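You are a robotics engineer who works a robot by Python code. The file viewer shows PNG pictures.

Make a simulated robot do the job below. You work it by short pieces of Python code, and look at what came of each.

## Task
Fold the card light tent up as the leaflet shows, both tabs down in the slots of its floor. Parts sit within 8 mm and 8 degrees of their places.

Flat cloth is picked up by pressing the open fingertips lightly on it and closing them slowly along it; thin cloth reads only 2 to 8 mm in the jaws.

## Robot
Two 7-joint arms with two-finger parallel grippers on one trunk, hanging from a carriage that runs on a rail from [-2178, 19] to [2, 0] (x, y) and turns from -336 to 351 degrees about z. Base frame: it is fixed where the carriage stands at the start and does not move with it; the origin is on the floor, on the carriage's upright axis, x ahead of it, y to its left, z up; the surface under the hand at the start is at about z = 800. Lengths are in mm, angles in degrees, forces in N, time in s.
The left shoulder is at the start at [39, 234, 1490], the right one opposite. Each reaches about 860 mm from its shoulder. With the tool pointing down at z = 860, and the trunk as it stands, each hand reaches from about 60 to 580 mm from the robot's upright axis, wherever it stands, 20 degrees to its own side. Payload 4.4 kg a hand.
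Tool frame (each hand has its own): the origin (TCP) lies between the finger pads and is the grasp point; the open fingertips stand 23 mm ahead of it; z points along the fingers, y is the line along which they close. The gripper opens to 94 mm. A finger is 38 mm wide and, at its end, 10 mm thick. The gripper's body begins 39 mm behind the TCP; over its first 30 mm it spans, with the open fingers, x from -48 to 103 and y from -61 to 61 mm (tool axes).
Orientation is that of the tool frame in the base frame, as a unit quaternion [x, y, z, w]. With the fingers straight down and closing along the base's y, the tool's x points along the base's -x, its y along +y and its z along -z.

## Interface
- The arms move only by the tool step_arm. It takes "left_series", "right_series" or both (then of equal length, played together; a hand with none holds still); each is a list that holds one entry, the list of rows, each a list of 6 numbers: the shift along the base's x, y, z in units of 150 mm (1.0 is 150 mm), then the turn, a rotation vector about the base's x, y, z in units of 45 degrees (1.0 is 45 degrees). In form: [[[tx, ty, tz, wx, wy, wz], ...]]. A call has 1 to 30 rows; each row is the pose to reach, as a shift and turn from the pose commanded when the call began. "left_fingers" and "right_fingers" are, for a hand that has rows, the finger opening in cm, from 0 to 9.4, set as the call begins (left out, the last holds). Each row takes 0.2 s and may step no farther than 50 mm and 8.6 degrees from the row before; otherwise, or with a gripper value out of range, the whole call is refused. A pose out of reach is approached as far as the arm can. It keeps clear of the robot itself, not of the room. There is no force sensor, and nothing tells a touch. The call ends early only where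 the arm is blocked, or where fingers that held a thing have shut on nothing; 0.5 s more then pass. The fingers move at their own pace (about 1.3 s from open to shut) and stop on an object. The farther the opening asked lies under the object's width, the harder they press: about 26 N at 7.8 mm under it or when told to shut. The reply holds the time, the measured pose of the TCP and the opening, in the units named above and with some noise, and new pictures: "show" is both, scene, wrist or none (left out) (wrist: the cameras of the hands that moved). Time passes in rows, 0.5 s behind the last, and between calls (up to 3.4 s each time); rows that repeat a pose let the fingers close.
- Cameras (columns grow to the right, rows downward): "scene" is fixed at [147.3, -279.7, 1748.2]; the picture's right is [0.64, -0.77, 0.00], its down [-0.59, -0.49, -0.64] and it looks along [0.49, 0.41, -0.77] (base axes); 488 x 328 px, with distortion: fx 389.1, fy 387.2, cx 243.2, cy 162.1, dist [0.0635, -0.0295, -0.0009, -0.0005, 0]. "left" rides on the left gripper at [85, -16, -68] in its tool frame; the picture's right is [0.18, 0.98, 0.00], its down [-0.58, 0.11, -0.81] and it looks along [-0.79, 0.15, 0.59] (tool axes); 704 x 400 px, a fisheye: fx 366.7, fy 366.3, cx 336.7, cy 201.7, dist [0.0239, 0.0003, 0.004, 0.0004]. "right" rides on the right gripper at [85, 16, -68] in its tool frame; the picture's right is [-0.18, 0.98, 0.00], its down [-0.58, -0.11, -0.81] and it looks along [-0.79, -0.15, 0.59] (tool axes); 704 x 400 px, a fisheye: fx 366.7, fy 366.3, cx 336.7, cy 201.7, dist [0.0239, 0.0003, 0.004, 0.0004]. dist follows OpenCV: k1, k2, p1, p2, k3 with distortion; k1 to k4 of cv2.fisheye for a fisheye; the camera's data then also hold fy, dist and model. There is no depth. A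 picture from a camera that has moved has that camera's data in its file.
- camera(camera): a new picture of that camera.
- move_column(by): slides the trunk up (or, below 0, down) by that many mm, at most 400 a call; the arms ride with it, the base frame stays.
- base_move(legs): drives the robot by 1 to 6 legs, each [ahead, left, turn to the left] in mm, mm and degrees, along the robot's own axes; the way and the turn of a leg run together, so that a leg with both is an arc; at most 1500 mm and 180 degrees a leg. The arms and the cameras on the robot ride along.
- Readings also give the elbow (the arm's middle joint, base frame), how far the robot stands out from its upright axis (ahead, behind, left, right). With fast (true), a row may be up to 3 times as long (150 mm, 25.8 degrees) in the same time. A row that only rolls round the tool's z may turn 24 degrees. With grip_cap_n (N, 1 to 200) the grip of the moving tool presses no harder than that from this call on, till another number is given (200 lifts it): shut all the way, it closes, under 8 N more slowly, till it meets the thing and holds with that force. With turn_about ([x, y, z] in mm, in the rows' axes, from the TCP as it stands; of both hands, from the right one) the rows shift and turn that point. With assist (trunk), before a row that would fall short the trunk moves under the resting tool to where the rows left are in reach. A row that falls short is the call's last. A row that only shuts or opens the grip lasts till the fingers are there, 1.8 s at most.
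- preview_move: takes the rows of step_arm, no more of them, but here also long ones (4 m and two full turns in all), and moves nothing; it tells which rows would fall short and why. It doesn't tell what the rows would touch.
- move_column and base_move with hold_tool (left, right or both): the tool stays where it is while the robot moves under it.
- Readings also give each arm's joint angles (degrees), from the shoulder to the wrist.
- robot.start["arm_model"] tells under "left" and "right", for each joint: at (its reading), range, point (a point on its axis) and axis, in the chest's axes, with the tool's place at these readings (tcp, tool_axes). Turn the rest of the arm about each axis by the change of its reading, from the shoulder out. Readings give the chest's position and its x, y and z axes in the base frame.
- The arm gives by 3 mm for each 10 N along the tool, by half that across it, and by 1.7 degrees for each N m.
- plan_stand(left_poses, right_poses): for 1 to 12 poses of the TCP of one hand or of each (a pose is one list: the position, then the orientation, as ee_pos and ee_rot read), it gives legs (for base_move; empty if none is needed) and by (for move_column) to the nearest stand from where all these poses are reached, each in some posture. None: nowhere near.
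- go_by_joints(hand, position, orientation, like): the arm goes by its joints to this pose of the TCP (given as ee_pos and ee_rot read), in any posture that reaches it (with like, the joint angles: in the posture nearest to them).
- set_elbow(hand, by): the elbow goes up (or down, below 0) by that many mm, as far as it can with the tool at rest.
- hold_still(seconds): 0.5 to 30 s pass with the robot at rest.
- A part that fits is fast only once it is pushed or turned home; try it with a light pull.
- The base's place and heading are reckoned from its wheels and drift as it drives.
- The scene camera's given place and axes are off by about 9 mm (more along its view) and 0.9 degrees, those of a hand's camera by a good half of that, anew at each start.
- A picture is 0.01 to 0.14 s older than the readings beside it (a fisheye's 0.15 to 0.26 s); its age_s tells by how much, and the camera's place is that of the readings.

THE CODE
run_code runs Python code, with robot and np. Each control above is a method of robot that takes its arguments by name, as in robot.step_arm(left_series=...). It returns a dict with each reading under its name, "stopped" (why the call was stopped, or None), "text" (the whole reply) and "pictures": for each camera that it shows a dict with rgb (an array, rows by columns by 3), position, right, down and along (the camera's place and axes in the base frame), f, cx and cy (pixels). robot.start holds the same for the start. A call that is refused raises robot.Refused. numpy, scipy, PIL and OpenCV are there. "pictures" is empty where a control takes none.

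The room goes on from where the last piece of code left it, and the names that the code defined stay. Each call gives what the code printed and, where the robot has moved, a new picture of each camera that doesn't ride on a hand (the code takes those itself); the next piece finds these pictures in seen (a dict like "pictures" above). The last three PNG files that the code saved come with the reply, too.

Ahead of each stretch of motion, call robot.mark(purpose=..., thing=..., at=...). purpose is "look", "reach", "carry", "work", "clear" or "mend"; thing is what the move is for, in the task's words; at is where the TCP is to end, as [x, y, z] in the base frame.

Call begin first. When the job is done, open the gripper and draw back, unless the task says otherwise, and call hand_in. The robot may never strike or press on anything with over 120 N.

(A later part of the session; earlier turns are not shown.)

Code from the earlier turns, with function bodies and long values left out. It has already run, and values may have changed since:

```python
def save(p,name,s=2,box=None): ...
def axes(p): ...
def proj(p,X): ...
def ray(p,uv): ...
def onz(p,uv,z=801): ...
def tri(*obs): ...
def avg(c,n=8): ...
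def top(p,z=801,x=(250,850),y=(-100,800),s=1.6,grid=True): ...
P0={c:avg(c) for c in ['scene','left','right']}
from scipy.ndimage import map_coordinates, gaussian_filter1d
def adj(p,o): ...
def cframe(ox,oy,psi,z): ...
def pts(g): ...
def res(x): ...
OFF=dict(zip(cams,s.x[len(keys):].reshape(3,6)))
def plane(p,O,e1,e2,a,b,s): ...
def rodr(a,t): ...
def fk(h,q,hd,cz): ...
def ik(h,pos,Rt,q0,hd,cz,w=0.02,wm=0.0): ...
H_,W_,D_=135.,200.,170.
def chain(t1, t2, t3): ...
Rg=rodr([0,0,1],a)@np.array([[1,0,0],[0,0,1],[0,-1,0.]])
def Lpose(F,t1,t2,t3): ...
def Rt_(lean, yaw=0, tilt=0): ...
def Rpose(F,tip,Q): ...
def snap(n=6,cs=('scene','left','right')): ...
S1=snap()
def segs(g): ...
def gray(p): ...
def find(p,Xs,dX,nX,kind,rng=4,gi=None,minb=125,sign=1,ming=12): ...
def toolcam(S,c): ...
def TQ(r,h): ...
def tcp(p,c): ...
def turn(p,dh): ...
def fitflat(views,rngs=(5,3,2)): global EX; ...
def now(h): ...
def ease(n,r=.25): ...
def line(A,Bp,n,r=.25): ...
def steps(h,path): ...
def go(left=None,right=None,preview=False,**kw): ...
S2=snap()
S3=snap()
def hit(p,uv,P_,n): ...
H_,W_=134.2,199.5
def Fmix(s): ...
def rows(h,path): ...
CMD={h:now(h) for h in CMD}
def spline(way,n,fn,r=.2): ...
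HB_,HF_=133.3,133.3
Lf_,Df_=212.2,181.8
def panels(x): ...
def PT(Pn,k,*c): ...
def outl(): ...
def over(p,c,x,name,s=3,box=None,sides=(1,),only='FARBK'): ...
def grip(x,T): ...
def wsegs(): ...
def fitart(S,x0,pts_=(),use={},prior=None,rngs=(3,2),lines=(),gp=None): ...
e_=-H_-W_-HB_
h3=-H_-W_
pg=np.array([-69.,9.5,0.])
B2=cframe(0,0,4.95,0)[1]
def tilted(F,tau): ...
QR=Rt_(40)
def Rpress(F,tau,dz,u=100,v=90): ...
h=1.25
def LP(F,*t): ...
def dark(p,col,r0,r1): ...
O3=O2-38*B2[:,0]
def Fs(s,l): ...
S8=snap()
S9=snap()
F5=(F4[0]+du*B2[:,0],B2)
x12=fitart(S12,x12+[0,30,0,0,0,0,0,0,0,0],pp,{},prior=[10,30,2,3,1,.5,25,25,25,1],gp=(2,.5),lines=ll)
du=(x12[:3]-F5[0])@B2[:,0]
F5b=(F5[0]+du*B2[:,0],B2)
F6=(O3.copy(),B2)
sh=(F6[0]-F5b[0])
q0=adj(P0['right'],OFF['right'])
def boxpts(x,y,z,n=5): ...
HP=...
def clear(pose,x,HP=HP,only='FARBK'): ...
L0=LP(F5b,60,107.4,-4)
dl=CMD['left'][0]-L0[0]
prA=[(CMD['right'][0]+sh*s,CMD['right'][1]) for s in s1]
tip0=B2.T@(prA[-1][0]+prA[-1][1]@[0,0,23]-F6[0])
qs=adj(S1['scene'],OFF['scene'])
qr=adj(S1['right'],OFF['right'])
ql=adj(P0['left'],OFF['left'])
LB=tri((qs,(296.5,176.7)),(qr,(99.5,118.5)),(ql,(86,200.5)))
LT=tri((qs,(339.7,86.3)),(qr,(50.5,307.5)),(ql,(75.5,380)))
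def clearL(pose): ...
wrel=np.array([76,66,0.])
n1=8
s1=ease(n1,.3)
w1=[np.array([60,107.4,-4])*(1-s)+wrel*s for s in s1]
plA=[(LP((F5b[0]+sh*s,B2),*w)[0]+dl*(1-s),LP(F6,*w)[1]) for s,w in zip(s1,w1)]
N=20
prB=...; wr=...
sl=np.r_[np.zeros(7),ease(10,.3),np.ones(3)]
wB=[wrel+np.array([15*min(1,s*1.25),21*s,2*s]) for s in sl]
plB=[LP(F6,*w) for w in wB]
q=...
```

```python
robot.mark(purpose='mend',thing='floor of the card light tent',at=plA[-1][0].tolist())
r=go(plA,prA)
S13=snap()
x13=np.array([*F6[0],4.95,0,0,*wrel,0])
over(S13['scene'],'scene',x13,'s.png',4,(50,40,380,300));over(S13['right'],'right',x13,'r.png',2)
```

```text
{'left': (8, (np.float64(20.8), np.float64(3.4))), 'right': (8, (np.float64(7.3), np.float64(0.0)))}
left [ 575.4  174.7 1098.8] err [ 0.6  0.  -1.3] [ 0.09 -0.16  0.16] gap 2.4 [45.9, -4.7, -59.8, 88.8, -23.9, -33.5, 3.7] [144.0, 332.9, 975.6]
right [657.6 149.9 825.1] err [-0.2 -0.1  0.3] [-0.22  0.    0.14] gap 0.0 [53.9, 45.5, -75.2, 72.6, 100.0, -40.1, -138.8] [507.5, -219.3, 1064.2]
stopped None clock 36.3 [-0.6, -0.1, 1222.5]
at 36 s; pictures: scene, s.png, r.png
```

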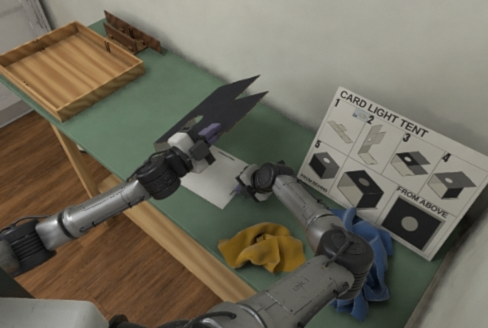

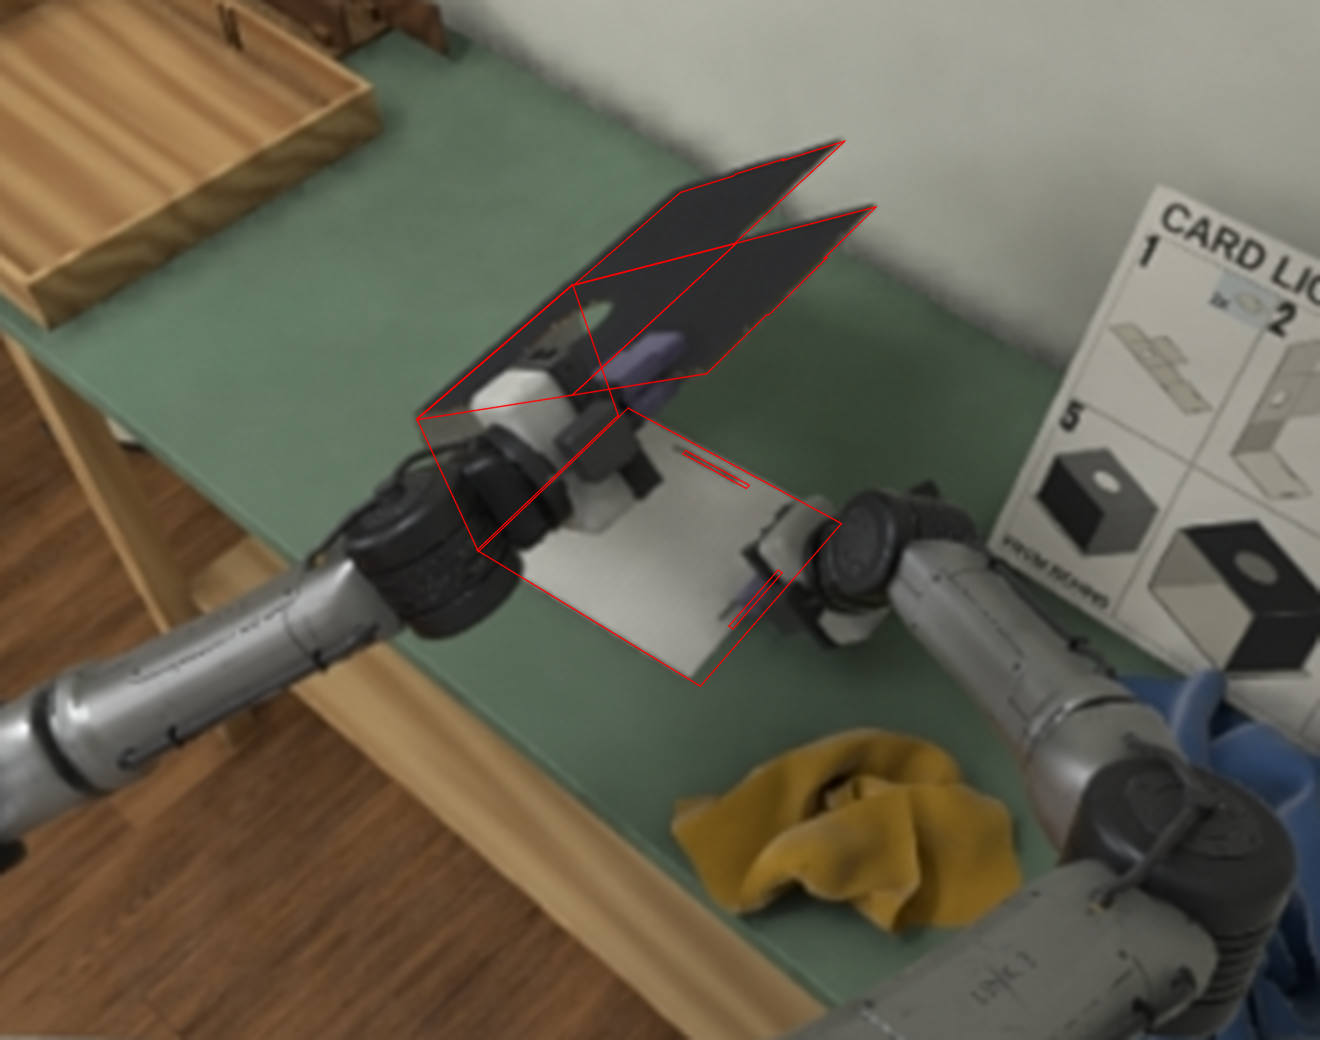

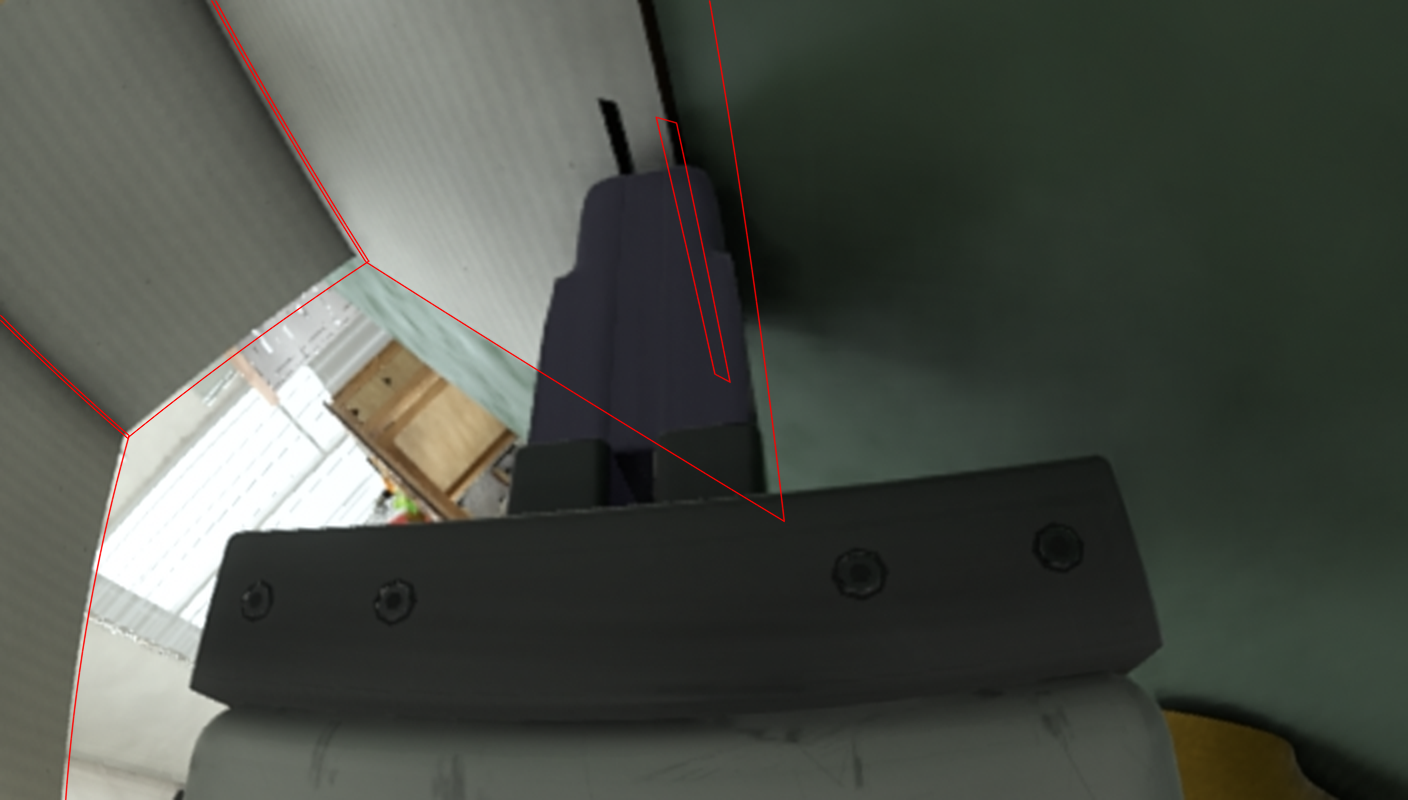

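```python
pp=[('right','F',(198,116.5,h),(298.7,48.7)),('right','F',(202,116.5,h),(308.5,51.3)),('right','F',(h,0,h),(177.5,127.5)),('right','R',(-H_-1,0,h),(61,218)),('scene','F',(Lf_,0,h),(222.3,209.3))]
ll=[('right','R',(h3,0,h),(-H_,0,h),(30.5,395)),('right','F',(Lf_,0,h),(Lf_,D_,h),(319,0))]
x13=fitart(S13,x13,pp,{},prior=[10,30,2,3,1,.5,25,25,25,1],gp=(2,.5),lines=ll)
du=(x13[:3]-F6[0])@B2[:,0];F7=(F6[0]+du*B2[:,0],B2);print(du)
wrel=x13[6:9];dl=CMD['left'][0]-LP(F7,*wrel)[0];print(dl)
prB,wr=spline([[*tip0,40],(208,96,40,39),(250,120,160,34),(282,140,275,30),(280,142,335,30),(235,135,335,32),(115,108,240,37),(14+du,85,160,40)],N,lambda w:Rpose(F6,w[:3],Rt_(w[3])),.2)
sl=np.r_[np.zeros(8),ease(10,.3),np.ones(2)]
wB=[wrel+(np.array([91,87,2])-wrel)*[min(1,s*1.25),s,s] for s in sl];plB=[(LP(F7,*w)[0]+dl*(1-s),LP(F7,*w)[1]) if s>0 else CMD['left'] for w,s in zip(wB,sl)]
print([min(clear(p_,[*F7[0],4.95,0,0,*w,0],only='RBK').values()) for p_,w in zip(prB,wB)])
robot.mark(purpose='work',thing='roof of the card light tent',at=plB[-1][0].tolist())
r=go(plB,prB)
S14=snap()
x14=np.array([*F7[0],4.95,0,0,91,87,2,0])
over(S14['scene'],'scene',x14,'s.png',4,(50,40,380,300),sides=(-1,));over(S14['right'],'right',x14,'r.png',2,sides=(-1,))
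```

```text
right F (198, 116.5, 1.25) [0.1 0.2]
right F (202, 116.5, 1.25) [-0.5 -0. ]
right F (1.25, 0, 1.25) [-0.4 -0.2]
right R (-135.2, 0, 1.25) [0.3 0.2]
scene F (212.2, 0, 1.25) [-0.  -0.6]
line right R (-333.7, 0, 1.25) (-134.2, 0, 1.25) -0.2
line right F (212.2, 0, 1.25) (212.2, 170.0, 1.25) -0.5
x [ 5.498e+02  3.620e+02  8.035e+02  5.300e+00 -2.000e-01  1.000e-01
  7.940e+01  6.350e+01 -6.000e-01  0.000e+00]
sd [1.2 1.6 0.7 0.2 0.3 0.3 0.9 1.2 0.8 1. ]
-9.693352050840474
[-0.02961985  0.3419935   1.23639979]
[133, 120, 103, 86, 71, 51, 37, 28, 41, 28, 42, 74, 85, 86, 81, 69, 50, 34, 23, 17]
{'left': (20, (np.float64(24.8), np.float64(5.1))), 'right': (20, (np.float64(40.8), np.float64(1.6)))}
left [582.8  93.2 942.6] err [ 1.   0.2 -3.2] [-0.08  0.06 -0.21] gap 2.4 [41.4, -10.4, -74.5, 70.1, -49.1, -30.0, -4.5] [140.2, 281.8, 954.3]
right [634.7 339.7 981.6] err [-1.5 -0.9  0.9] [ 0.   -0.27 -0.01] gap 0.0 [72.8, 25.7, -76.6, 63.3, 91.1, -51.4, -118.1] [520.1, -66.1, 1124.2]
stopped None clock 40.8 [-2.6, 1.1, 1221.2]
at 41 s; pictures: scene, s.png, r.png
```

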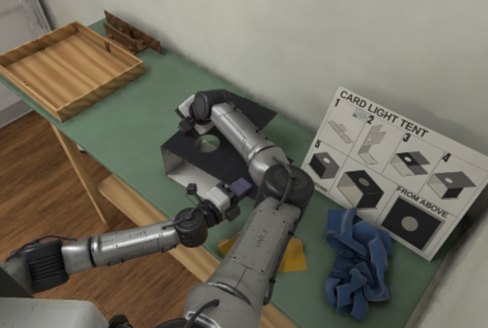

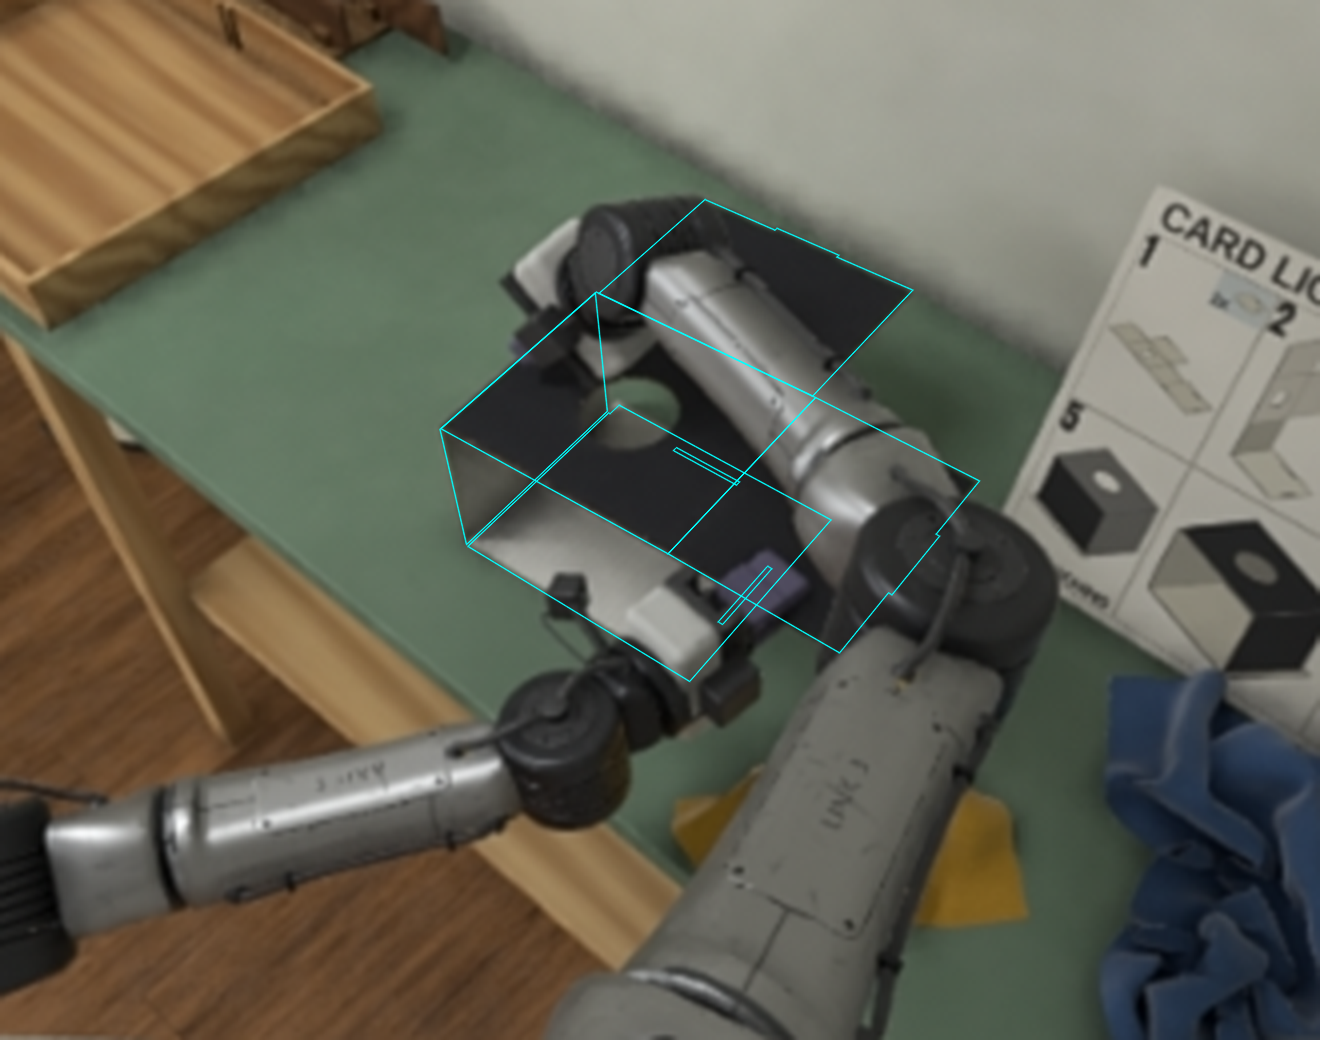

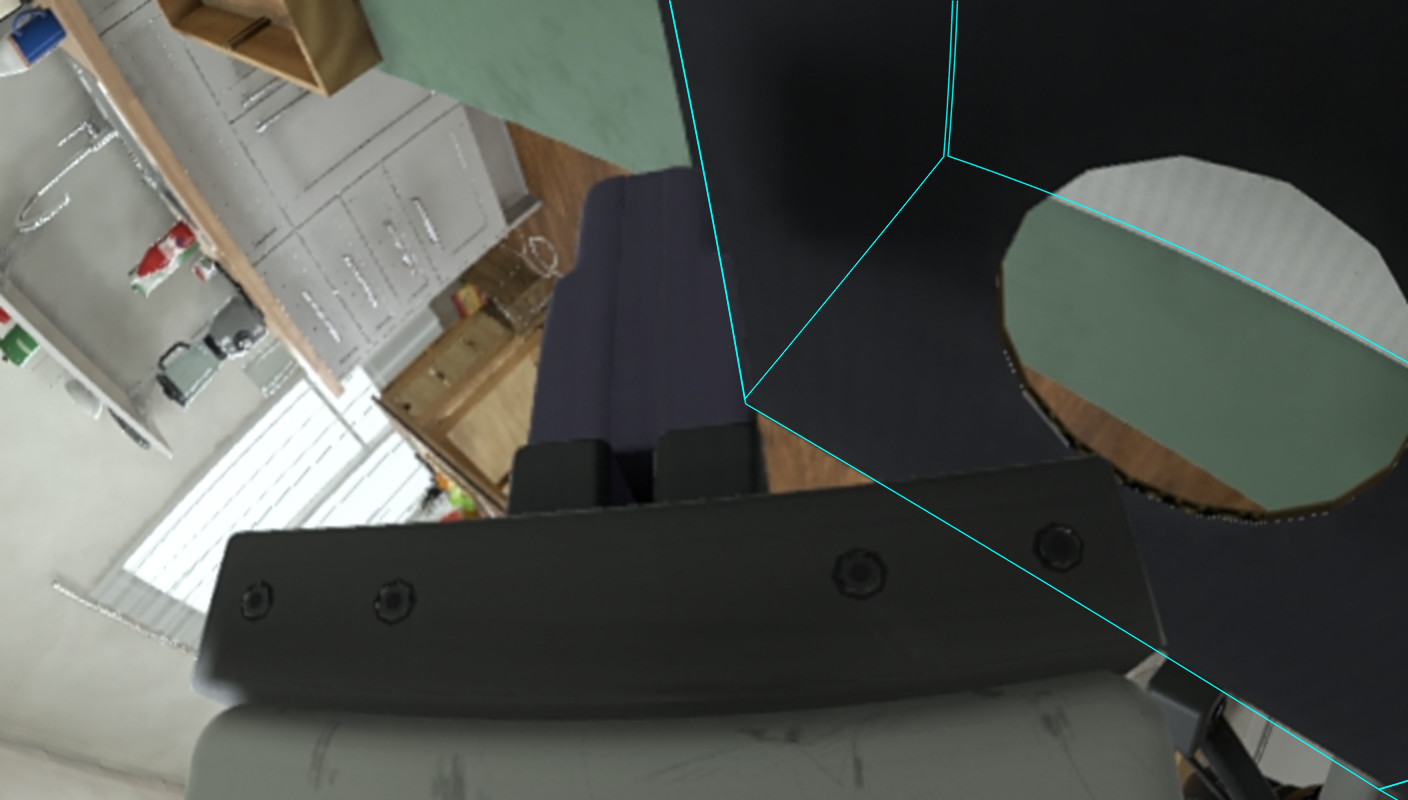

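```python
SAG=np.array([0,0,2.5])
Rtop=Rpose(F7,(13,85,136.5),Rt_(35))
pr=line(CMD['right'],Rtop,4,.35);pl=[CMD['left']]*4
pf,wf=spline([(91,87,2),(90.5,86.5,45),(90.3,86.2,93),(90.3,86.5,138)],21,lambda w:LP(F7,*w),.15)
HL=HP*[1,-1,1]
for p_,w in zip(pf[::2],wf[::2]):
    X=p_[0]+HL@p_[1].T;X=X[X[:,0]>455]
    print(w.round(),[int(X[X[:,1]<yy][:,2].min()) if (X[:,1]<yy).any() else None for yy in(50,70,95,999)])
q2=adj(S2['right'],OFF['right']);q3=adj(S3['right'],OFF['right']);q9=adj(S9['right'],OFF['right']);q8=adj(S8['right'],OFF['right'])
print(tri((q2,(631,94.5)),(q3,(577,275)),(q8,(592,329))),tri((q2,(666,75)),(q3,(635,268)),(q8,(655,331))))
go(pl+pf,pr+[Rtop]*len(pf),preview=True)
```

```text
[91. 87.  4.] [917, 903, 887, 887]
[91. 87. 16.] [934, 898, 872, 872]
[91. 87. 31.] [None, 887, 870, 858]
[90. 86. 45.] [None, 895, 867, 849]
[90. 86. 60.] [None, 907, 866, 845]
[90. 86. 74.] [None, None, 876, 839]
[90. 86. 89.] [None, None, 873, 840]
[ 90.  86. 103.] [None, None, None, 839]
[ 90.  86. 118.] [None, None, None, 841]
[ 90.  86. 131.] [None, None, None, 846]
[ 90.  86. 138.] [None, None, None, 848]
(array([494.36680237,  93.88369596, 803.22862895]), [array([0.1, 0.1]), array([-0.5, -0.4]), array([0.4, 0.3])]) (array([541.42237509,  69.11730458, 805.39129626]), [array([-0.1,  0.1]), array([-0.6, -0. ]), array([0.9, 0. ])])
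{'left': (25, (np.float64(8.7), np.float64(7.2))), 'right': (25, (np.float64(7.4), np.float64(1.7)))}
every row is in reach
at 41 s; pictures: scene
```

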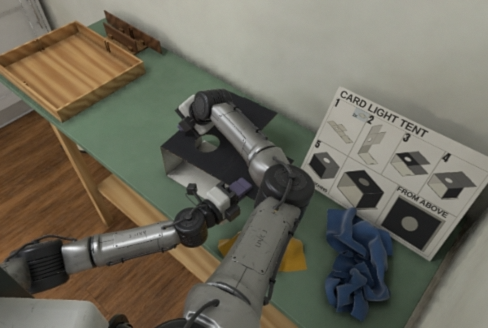

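```python
robot.mark(purpose='work',thing='end wall of the card light tent',at=pf[-1][0].tolist())
r=go(pl+pf,pr+[Rtop]*len(pf))
S15=snap()
x15=np.array([*F7[0],4.95,0,0,*wf[-1],0])
over(S15['scene'],'scene',x15,'s.png',4,(50,40,380,300),sides=(-1,));over(S15['right'],'right',x15,'r.png',2,sides=(-1,));over(S15['left'],'left',x15,'l.png',2)
```

```text
{'left': (25, (np.float64(8.7), np.float64(7.2))), 'right': (25, (np.float64(7.4), np.float64(1.7)))}
left [572.5 211.8 900.9] err [ 0.9 -0.3 -1.1] [0.13 0.14 0.17] gap 2.4 [72.2, -7.0, -120.3, 70.6, -19.4, -60.8, -103.1] [209.8, 362.1, 1094.6]
right [635.9 342.6 962.1] err [-0.1 -0.6  3.7] [0.45 0.03 0.12] gap 0.0 [72.9, 23.3, -78.0, 59.6, 90.0, -54.2, -118.4] [516.5, -51.9, 1124.9]
stopped None clock 46.3 [-2.2, 1.5, 1221.4]
at 46 s; pictures: scene, s.png, r.png, l.png
```

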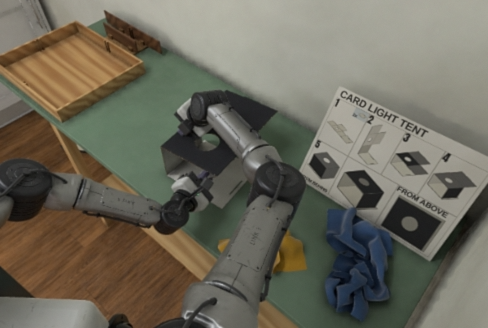

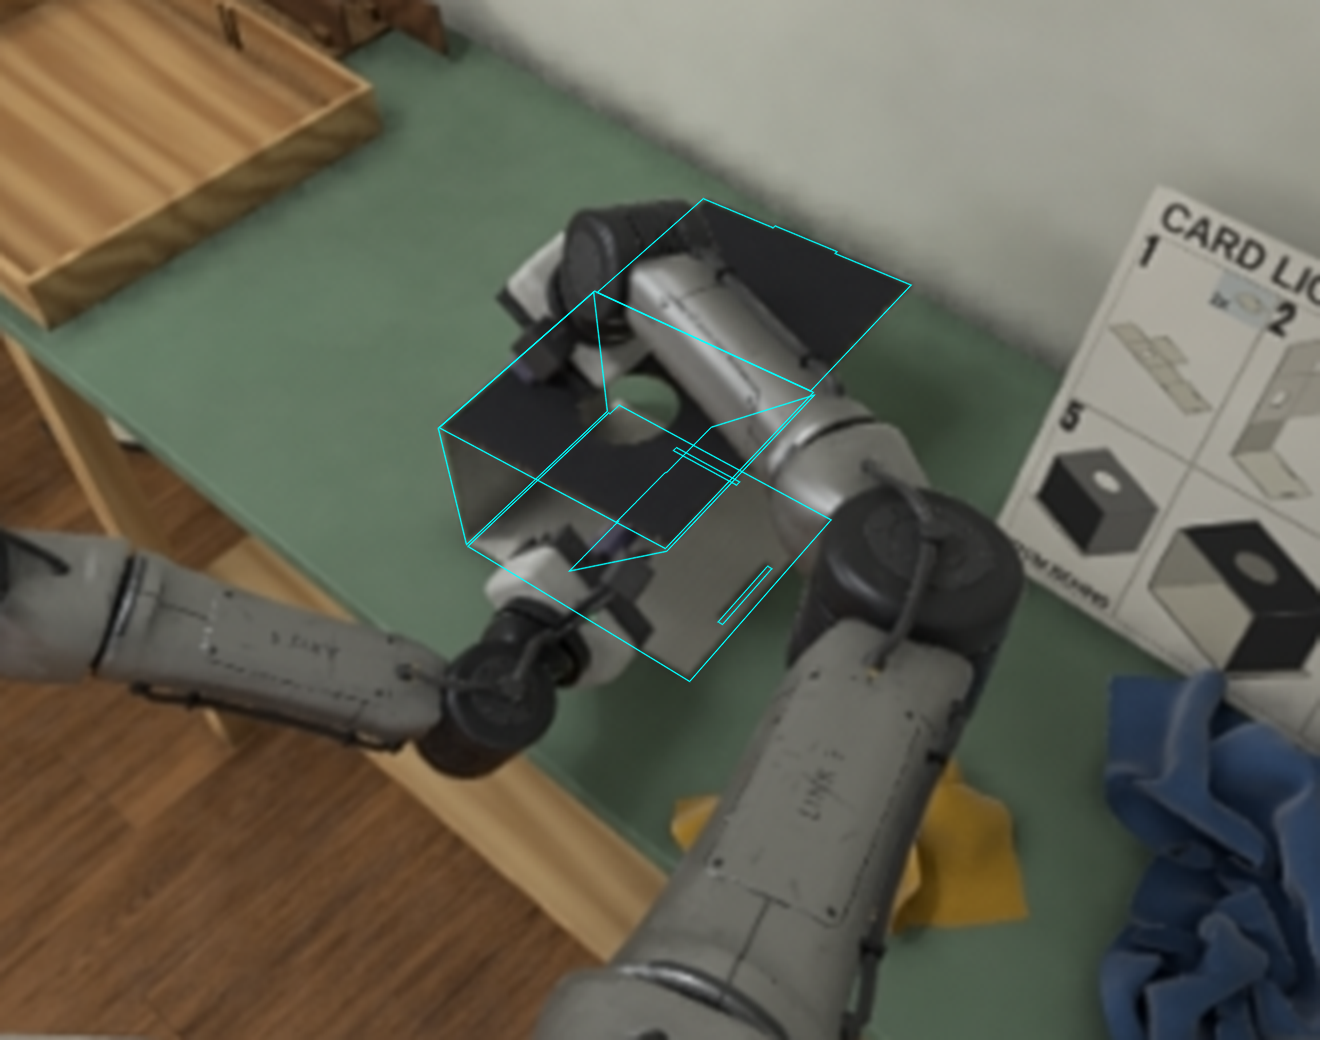

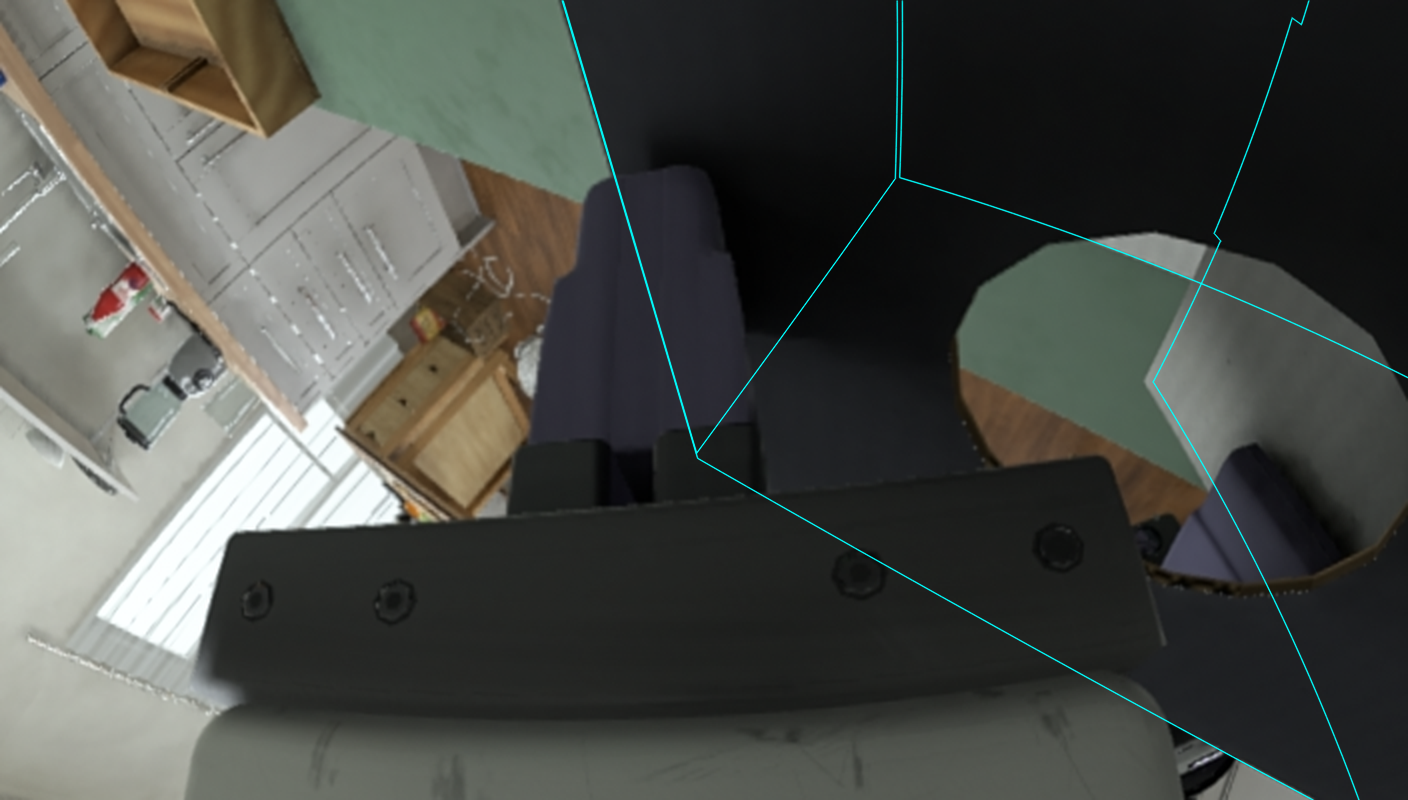

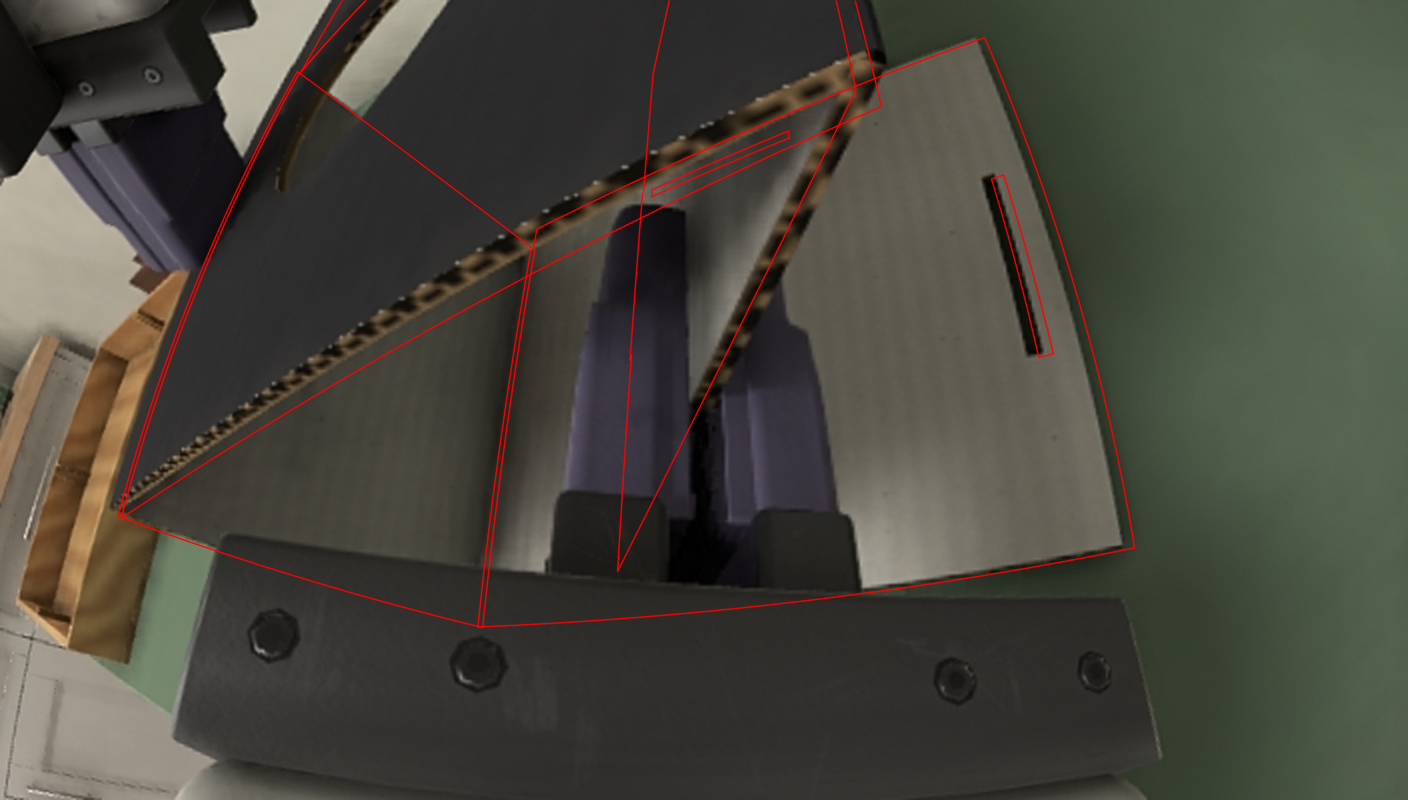

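```python
pp=[('left','F',(Lf_,Df_,h),(488.7,18.3)),('left','F',(Lf_,0,h),(561,272.3)),('left','F',(198,116.5,h),(490.7,88.3)),('left','F',(198,53.5,h),(513,177)),('left','F',(202,53.5,h),(520.7,175.8))]
x15=fitart(S15,x15,pp,{},prior=[10,10,1.5,1,.3,.3,1,1,1,1])
dF=B2.T@(PT(panels(x15),'F',200,85,0)-F7[0])-[200,85,0];print(dF)
F8=(F7[0]+B2[:,0]*dF[0],B2)
def mixF(a,b,s): return (a[0]+(b[0]-a[0])*s,B2)
pf2,w_=spline([(0,90.3,86.5,138),(.5,90.2,86.8,114),(1,90,88,92)],9,lambda w:LP(mixF(F7,F8,w[0]),*w[1:]),.25)
pr=[(Rtop[0]+(F8[0]-F7[0])*w[0],Rtop[1]) for w in w_]
robot.mark(purpose='work',thing='tab of the end wall',at=pf2[-1][0].tolist())
r=go(pf2,pr)
S16=snap()
x16=np.array([*F8[0],4.95,0,0,90,88,92,0])
over(S16['scene'],'scene',x16,'s.png',8,(140,100,300,240),sides=(-1,));save(S16['left'],'a.png');over(S16['left'],'left',x16,'l.png',2)
```

```text
left F (212.2, 181.8, 1.25) [-0.4 -0.1]
left F (212.2, 0, 1.25) [-0.4 -0.1]
left F (198, 116.5, 1.25) [0.2 0.2]
left F (198, 53.5, 1.25) [0.5 0.4]
left F (202, 53.5, 1.25) [ 0.1 -0.3]
x [550.4 364.9 803.4   4.8  -0.   -0.   90.3  86.5 138.    0. ]
sd [1.  0.4 1.1 0.2 0.3 0.3 1.  1.  1.  1. ]
[-2.60510573  1.10338656  0.40658768]
{'left': (9, (np.float64(7.1), np.float64(6.1))), 'right': (9, (np.float64(0.4), np.float64(0.0)))}
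left [577.4 167.  876.1] err [ 1.9  0.3 -1.7] [-0.07  0.07 -0.06] gap 2.4 [61.3, -6.9, -107.1, 66.4, -28.2, -49.1, -69.4] [190.2, 343.9, 1037.1]
right [635.4 346.5 963.9] err [-0.4  0.7  5.5] [ 0.51 -0.03  0.22] gap 0.0 [72.9, 22.6, -77.9, 58.6, 90.0, -54.1, -118.8] [515.9, -48.0, 1122.7]
stopped None clock 48.4 [-2.4, 1.5, 1221.5]
at 48 s; pictures: scene, s.png, a.png, l.png
```

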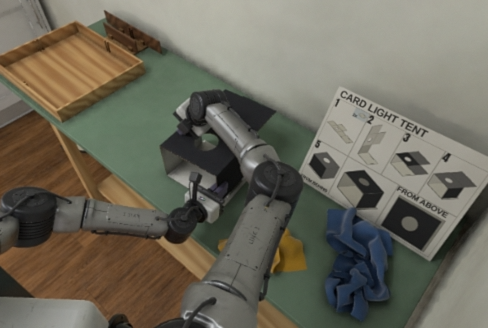

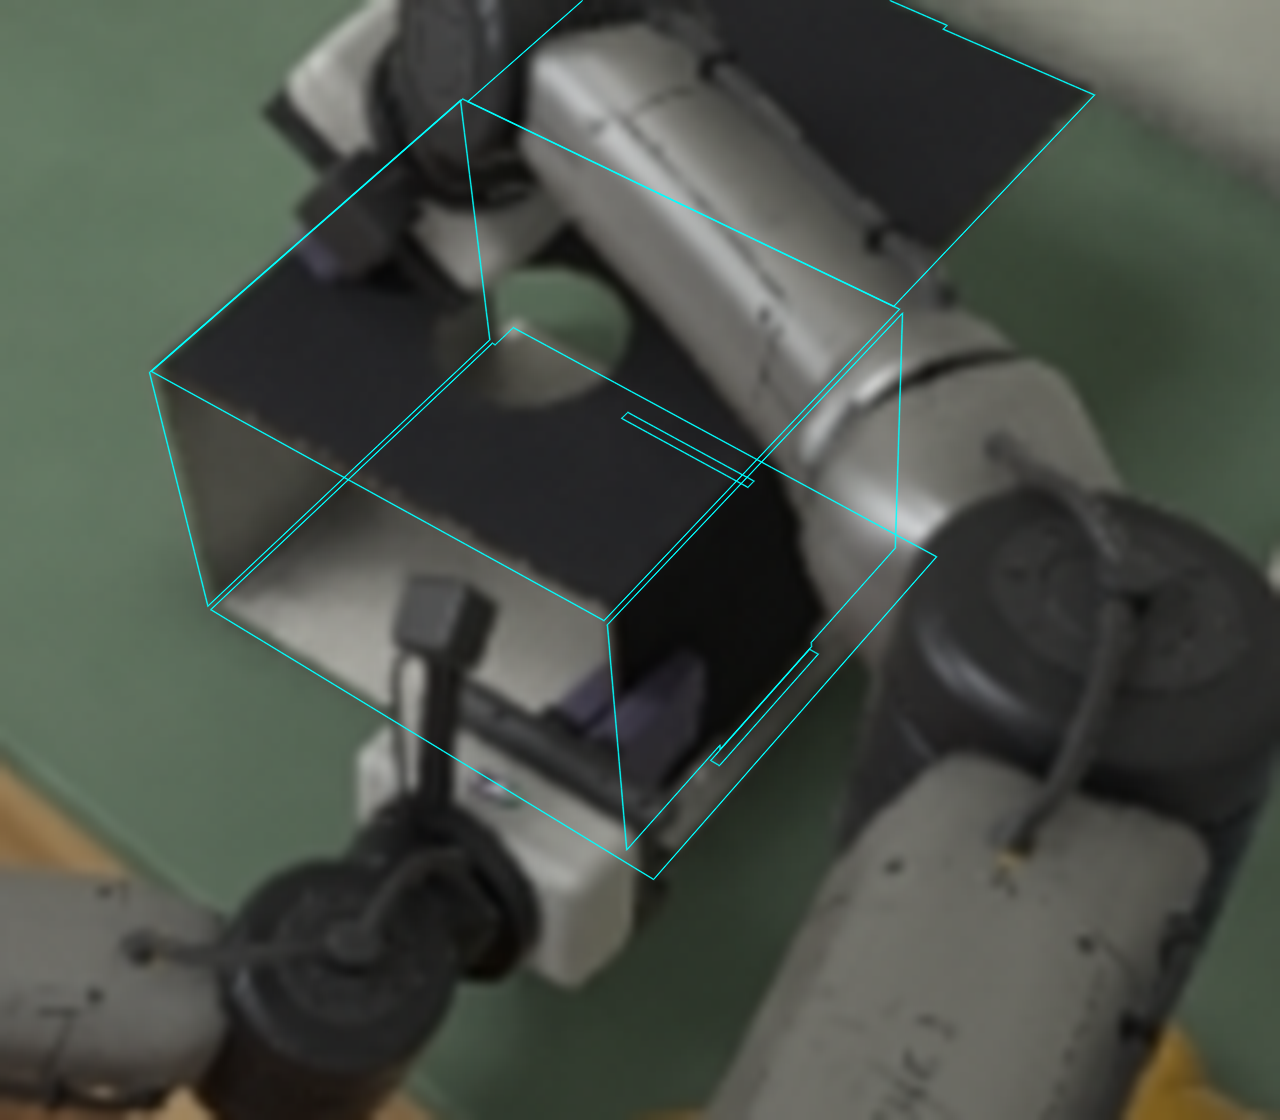

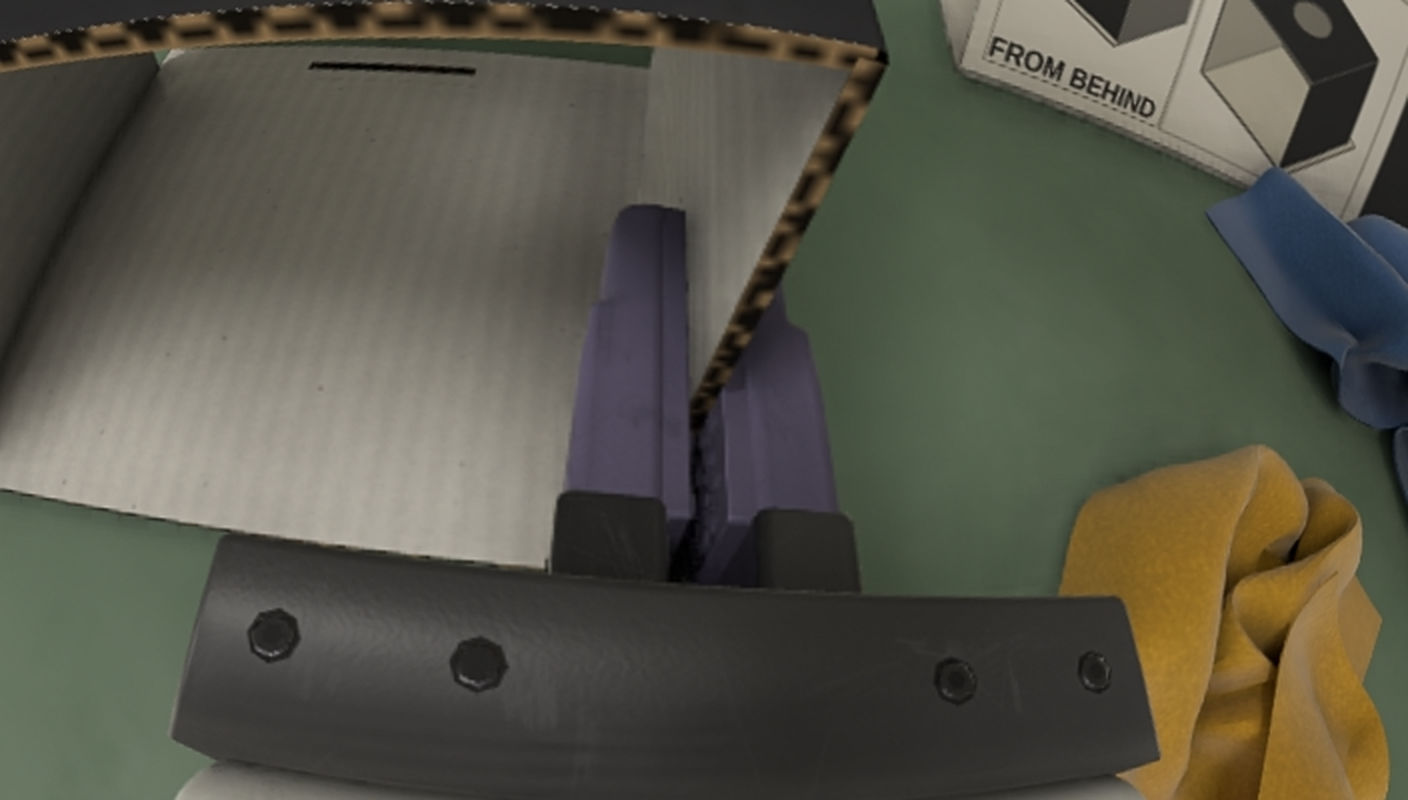

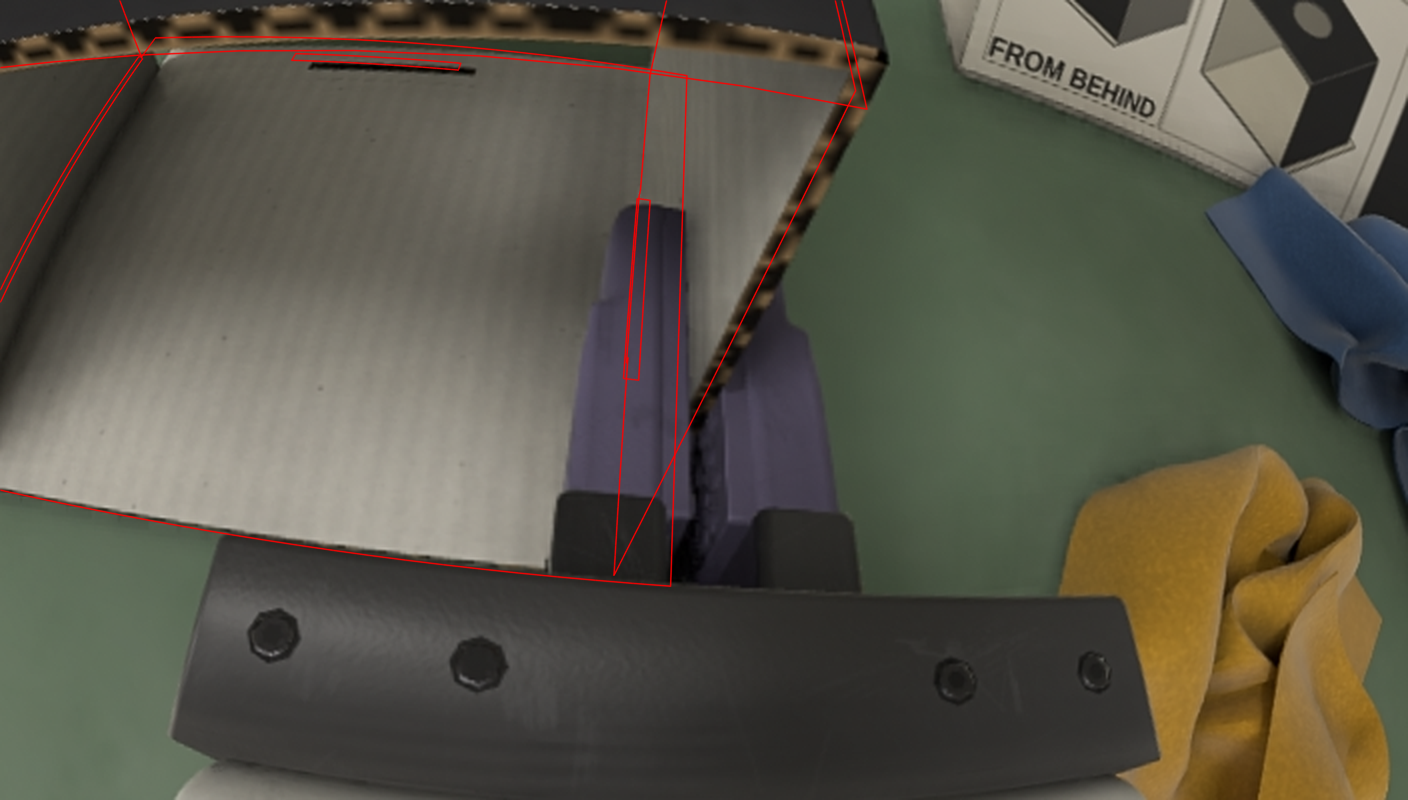

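```python
save(S16['left'],'a.png',6,(60,0,360,120))
def slotends(p,r0,r1,c0,c1):
    g=gray(p)[r0:r1,c0:c1];bg=np.median(g,0);d=np.clip(1-g/bg,0,1);d[d<.15]=0;cs=d.sum(0);m=np.median(cs[cs>.5*cs.max()]);idx=np.where(cs>.5*m)[0];a,b=idx[0],idx[-1]
    L=a+1.5-cs[max(a-3,0):a+2].sum()/np.mean(cs[a+3:a+9]);Rr=b-1.5+cs[b-1:b+4].sum()/np.mean(cs[b-8:b-2])
    rc=(d*np.arange(r0,r1)[:,None]).sum(0)[a+2:b-1]/cs[a+2:b-1];f=np.polyfit(np.arange(a+2,b-1),rc,2)
    return (c0+L,np.polyval(f,L)),(c0+Rr,np.polyval(f,Rr))
sa,sb=slotends(S16['left'],28,46,145,250);print(sa,sb)
def edge_v(p,col,r0,r1,sg=-1):
    d=sg*gaussian_filter1d(gray(p)[r0:r1,max(col-2,0):col+3].mean(1),.7,order=1);j=1+np.argmax(d[1:-1]);return (col,r0+j+.5*(d[j-1]-d[j+1])/(d[j-1]-2*d[j]+d[j+1]))
def dark_h(p,row,c0,c1):
    d=-gaussian_filter1d(gray(p)[row,c0:c1],1.2);j=1+np.argmax(d[1:-1]);return (c0+j+.5*(d[j-1]-d[j+1])/(d[j-1]-2*d[j]+d[j+1]),row)
p=S16['left']
fe=[edge_v(p,10,235,258),edge_v(p,90,250,272),edge_v(p,200,268,285),edge_v(p,260,275,292)];be=[edge_v(p,300,25,40,1),edge_v(p,260,23,35,1)];hl=[dark_h(p,70,40,80),dark_h(p,120,15,50),dark_h(p,160,0,30)];print(fe,be,hl)
pp=[('left','F',(68.5,170,h),sa),('left','F',(131.5,170,h),sb),('left','F',(h,170,h),(78.7,34.5))]
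ll=[('left','F',(0,0,h),(Lf_,0,h),u) for u in fe]+[('left','F',(0,Df_,h),(Lf_,Df_,h),u) for u in be]+[('left','F',(h,0,h),(h,D_,h),u) for u in hl]
x16f=fitart(S16,x16,pp,{},prior=[10,10,10,2,3,2,1,1,1,1],lines=ll)
T=tcp(S16['left'],'left')
def Bpt(T,*c): return T[0]+T[1]@Rg.T@(np.array(c)-pg)
Fo,Fb=panels(x16f)['F']
for v in(0,85,170):print(Fb.T@(Bpt(T,-HB_,v,0)-Fo))
```

```text
(np.float64(154.58686881059174), np.float64(32.33600295945815)) (np.float64(236.88573815116996), np.float64(35.447022063138604))
[(10, np.float64(245.61740259242103)), (90, np.float64(260.50267908994726)), (200, np.float64(276.2913802206372)), (260, np.float64(282.205875503808))] [(300, np.float64(30.893953062613466)), (260, np.float64(27.10296464230258))] [(np.float64(56.298855245444535), 70), (np.float64(28.50410129475154), 120), (np.float64(9.90873136814563), 160)]
left F (68.5, 170, 1.25) [-0.   0.1]
left F (131.5, 170, 1.25) [-0.3 -0. ]
left F (1.25, 170, 1.25) [ 0.6 -0.5]
line left F (0, 0, 1.25) (212.2, 0, 1.25) -0.5
line left F (0, 0, 1.25) (212.2, 0, 1.25) -0.1
line left F (0, 0, 1.25) (212.2, 0, 1.25) 0.3
line left F (0, 0, 1.25) (212.2, 0, 1.25) 0.0
line left F (0, 181.8, 1.25) (212.2, 181.8, 1.25) -0.1
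line left F (0, 181.8, 1.25) (212.2, 181.8, 1.25) -0.1
line left F (1.25, 0, 1.25) (1.25, 170.0, 1.25) -0.1
line left F (1.25, 0, 1.25) (1.25, 170.0, 1.25) -0.1
line left F (1.25, 0, 1.25) (1.25, 170.0, 1.25) 0.3
x [ 5.512e+02  3.593e+02  7.948e+02  5.100e+00 -1.900e+00  1.000e-01
  9.000e+01  8.800e+01  9.200e+01  0.000e+00]
sd [0.7 1.2 1.6 0.3 0.5 0.5 1.  1.  1.  1. ]
[194.37417138  -0.69444395  10.34422555]
[194.72153892  84.30459768  10.13866156]
[195.06890647 169.30363932   9.93309757]
at 48 s; pictures: a.png
```

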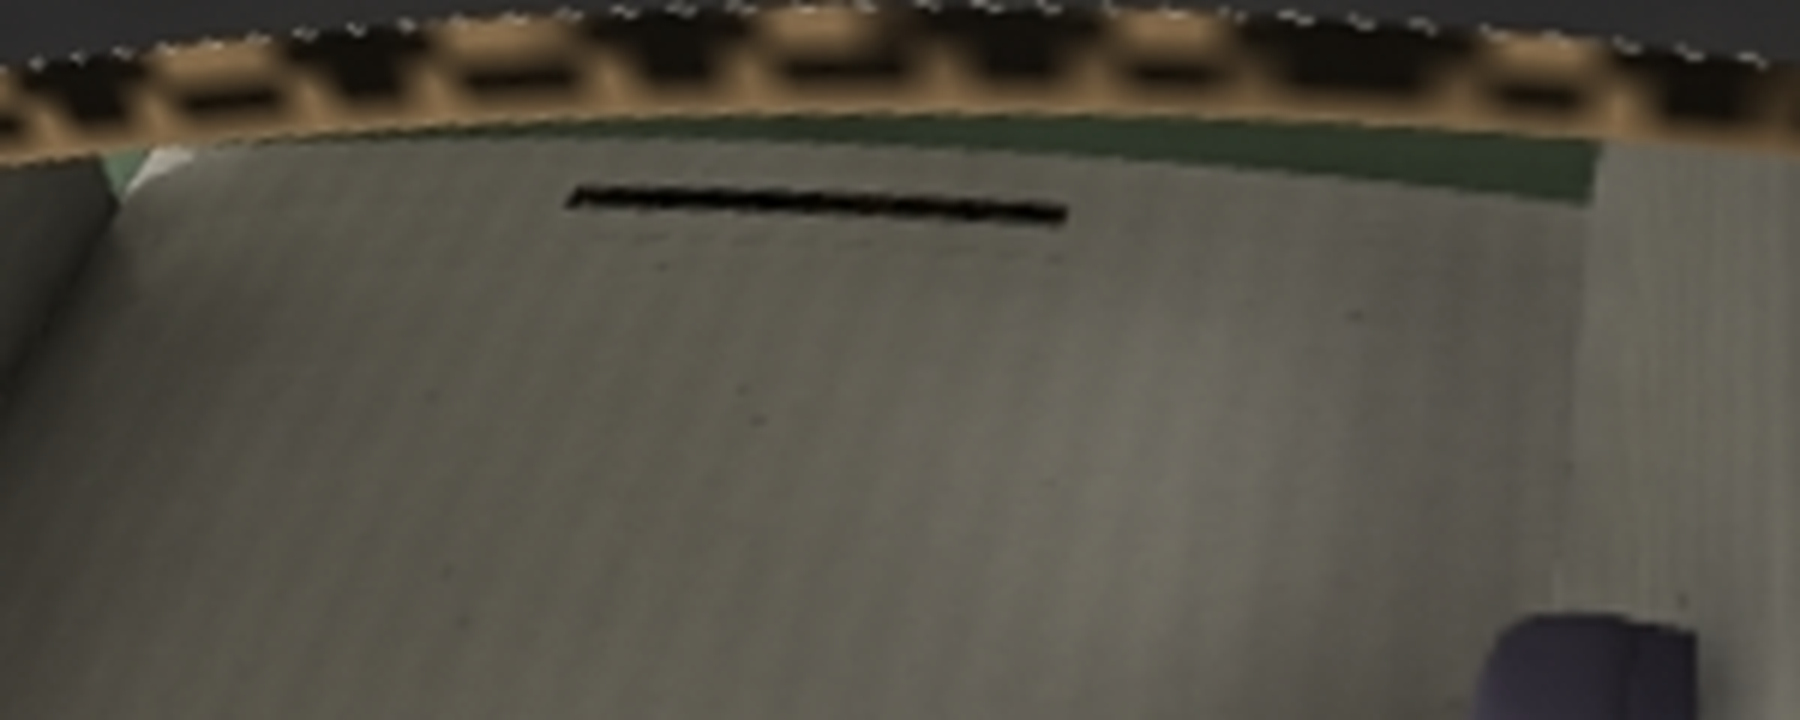

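```python
def cmp(Ss,c,box,s,name,gain=1,vert=False):
    ims=[np.clip(S[c]['rgb'][box[1]:box[3],box[0]:box[2]].astype(float)*gain,0,255).astype(np.uint8) for S in Ss]
    save(np.vstack(ims) if vert else np.hstack(ims),name,s)
cmp([S14,S15,S16],'scene',(155,140,195,190),12,'a.png',1.5)
cmp([S15,S16],'scene',(205,165,260,220),13,'b.png',2)
cmp([S14,S15,S16],'right',(464,60,704,310),2,'c.png',1.3)
for S in(S14,S15,S16):
    print(np.round([edge_v(S['scene'],c_,172,190)[1] for c_ in(172,176)],2),S['scene']['rgb'][172,162:174,0].astype(int)-S['scene']['rgb'][172,162:174,1])
x16g=fitart(S16,x16,pp[:2],{},prior=[10,10,1.5,1,.7,.7,1,1,1,1],lines=ll[:6])
Fo,Fb=panels(x16g)['F']
for v in(0,85,170):print(Fb.T@(Bpt(T,-HB_,v,0)-Fo))
```

```text
[178.61 181.  ] [-16 -16 -14  -8  -4  -1   0   0   1   0   0   0]
[178.33 186.17] [-16 -16 -14  -9  -4  -1   0   1   1   1   1   1]
[178.23 180.52] [-17 -16 -14 -10  -5  -1   1   0   0   0   1   0]
left F (68.5, 170, 1.25) [-0.4 -1.5]
left F (131.5, 170, 1.25) [ 0.3 -0.3]
line left F (0, 0, 1.25) (212.2, 0, 1.25) -0.4
line left F (0, 0, 1.25) (212.2, 0, 1.25) -0.1
line left F (0, 0, 1.25) (212.2, 0, 1.25) 0.3
line left F (0, 0, 1.25) (212.2, 0, 1.25) -0.1
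line left F (0, 181.8, 1.25) (212.2, 181.8, 1.25) -0.9
line left F (0, 181.8, 1.25) (212.2, 181.8, 1.25) -0.3
x [ 5.498e+02  3.578e+02  8.018e+02  5.400e+00 -5.000e-01 -9.000e-01
  9.000e+01  8.800e+01  9.200e+01  0.000e+00]
sd [0.6 1.1 1.3 0.3 0.5 0.4 1.  1.  1.  1. ]
[192.61674712  -0.23091869   8.20401163]
[193.38753449  84.75771974   9.36039597]
[194.15832185 169.74635817  10.51678032]
at 48 s; pictures: a.png, b.png, c.png
```

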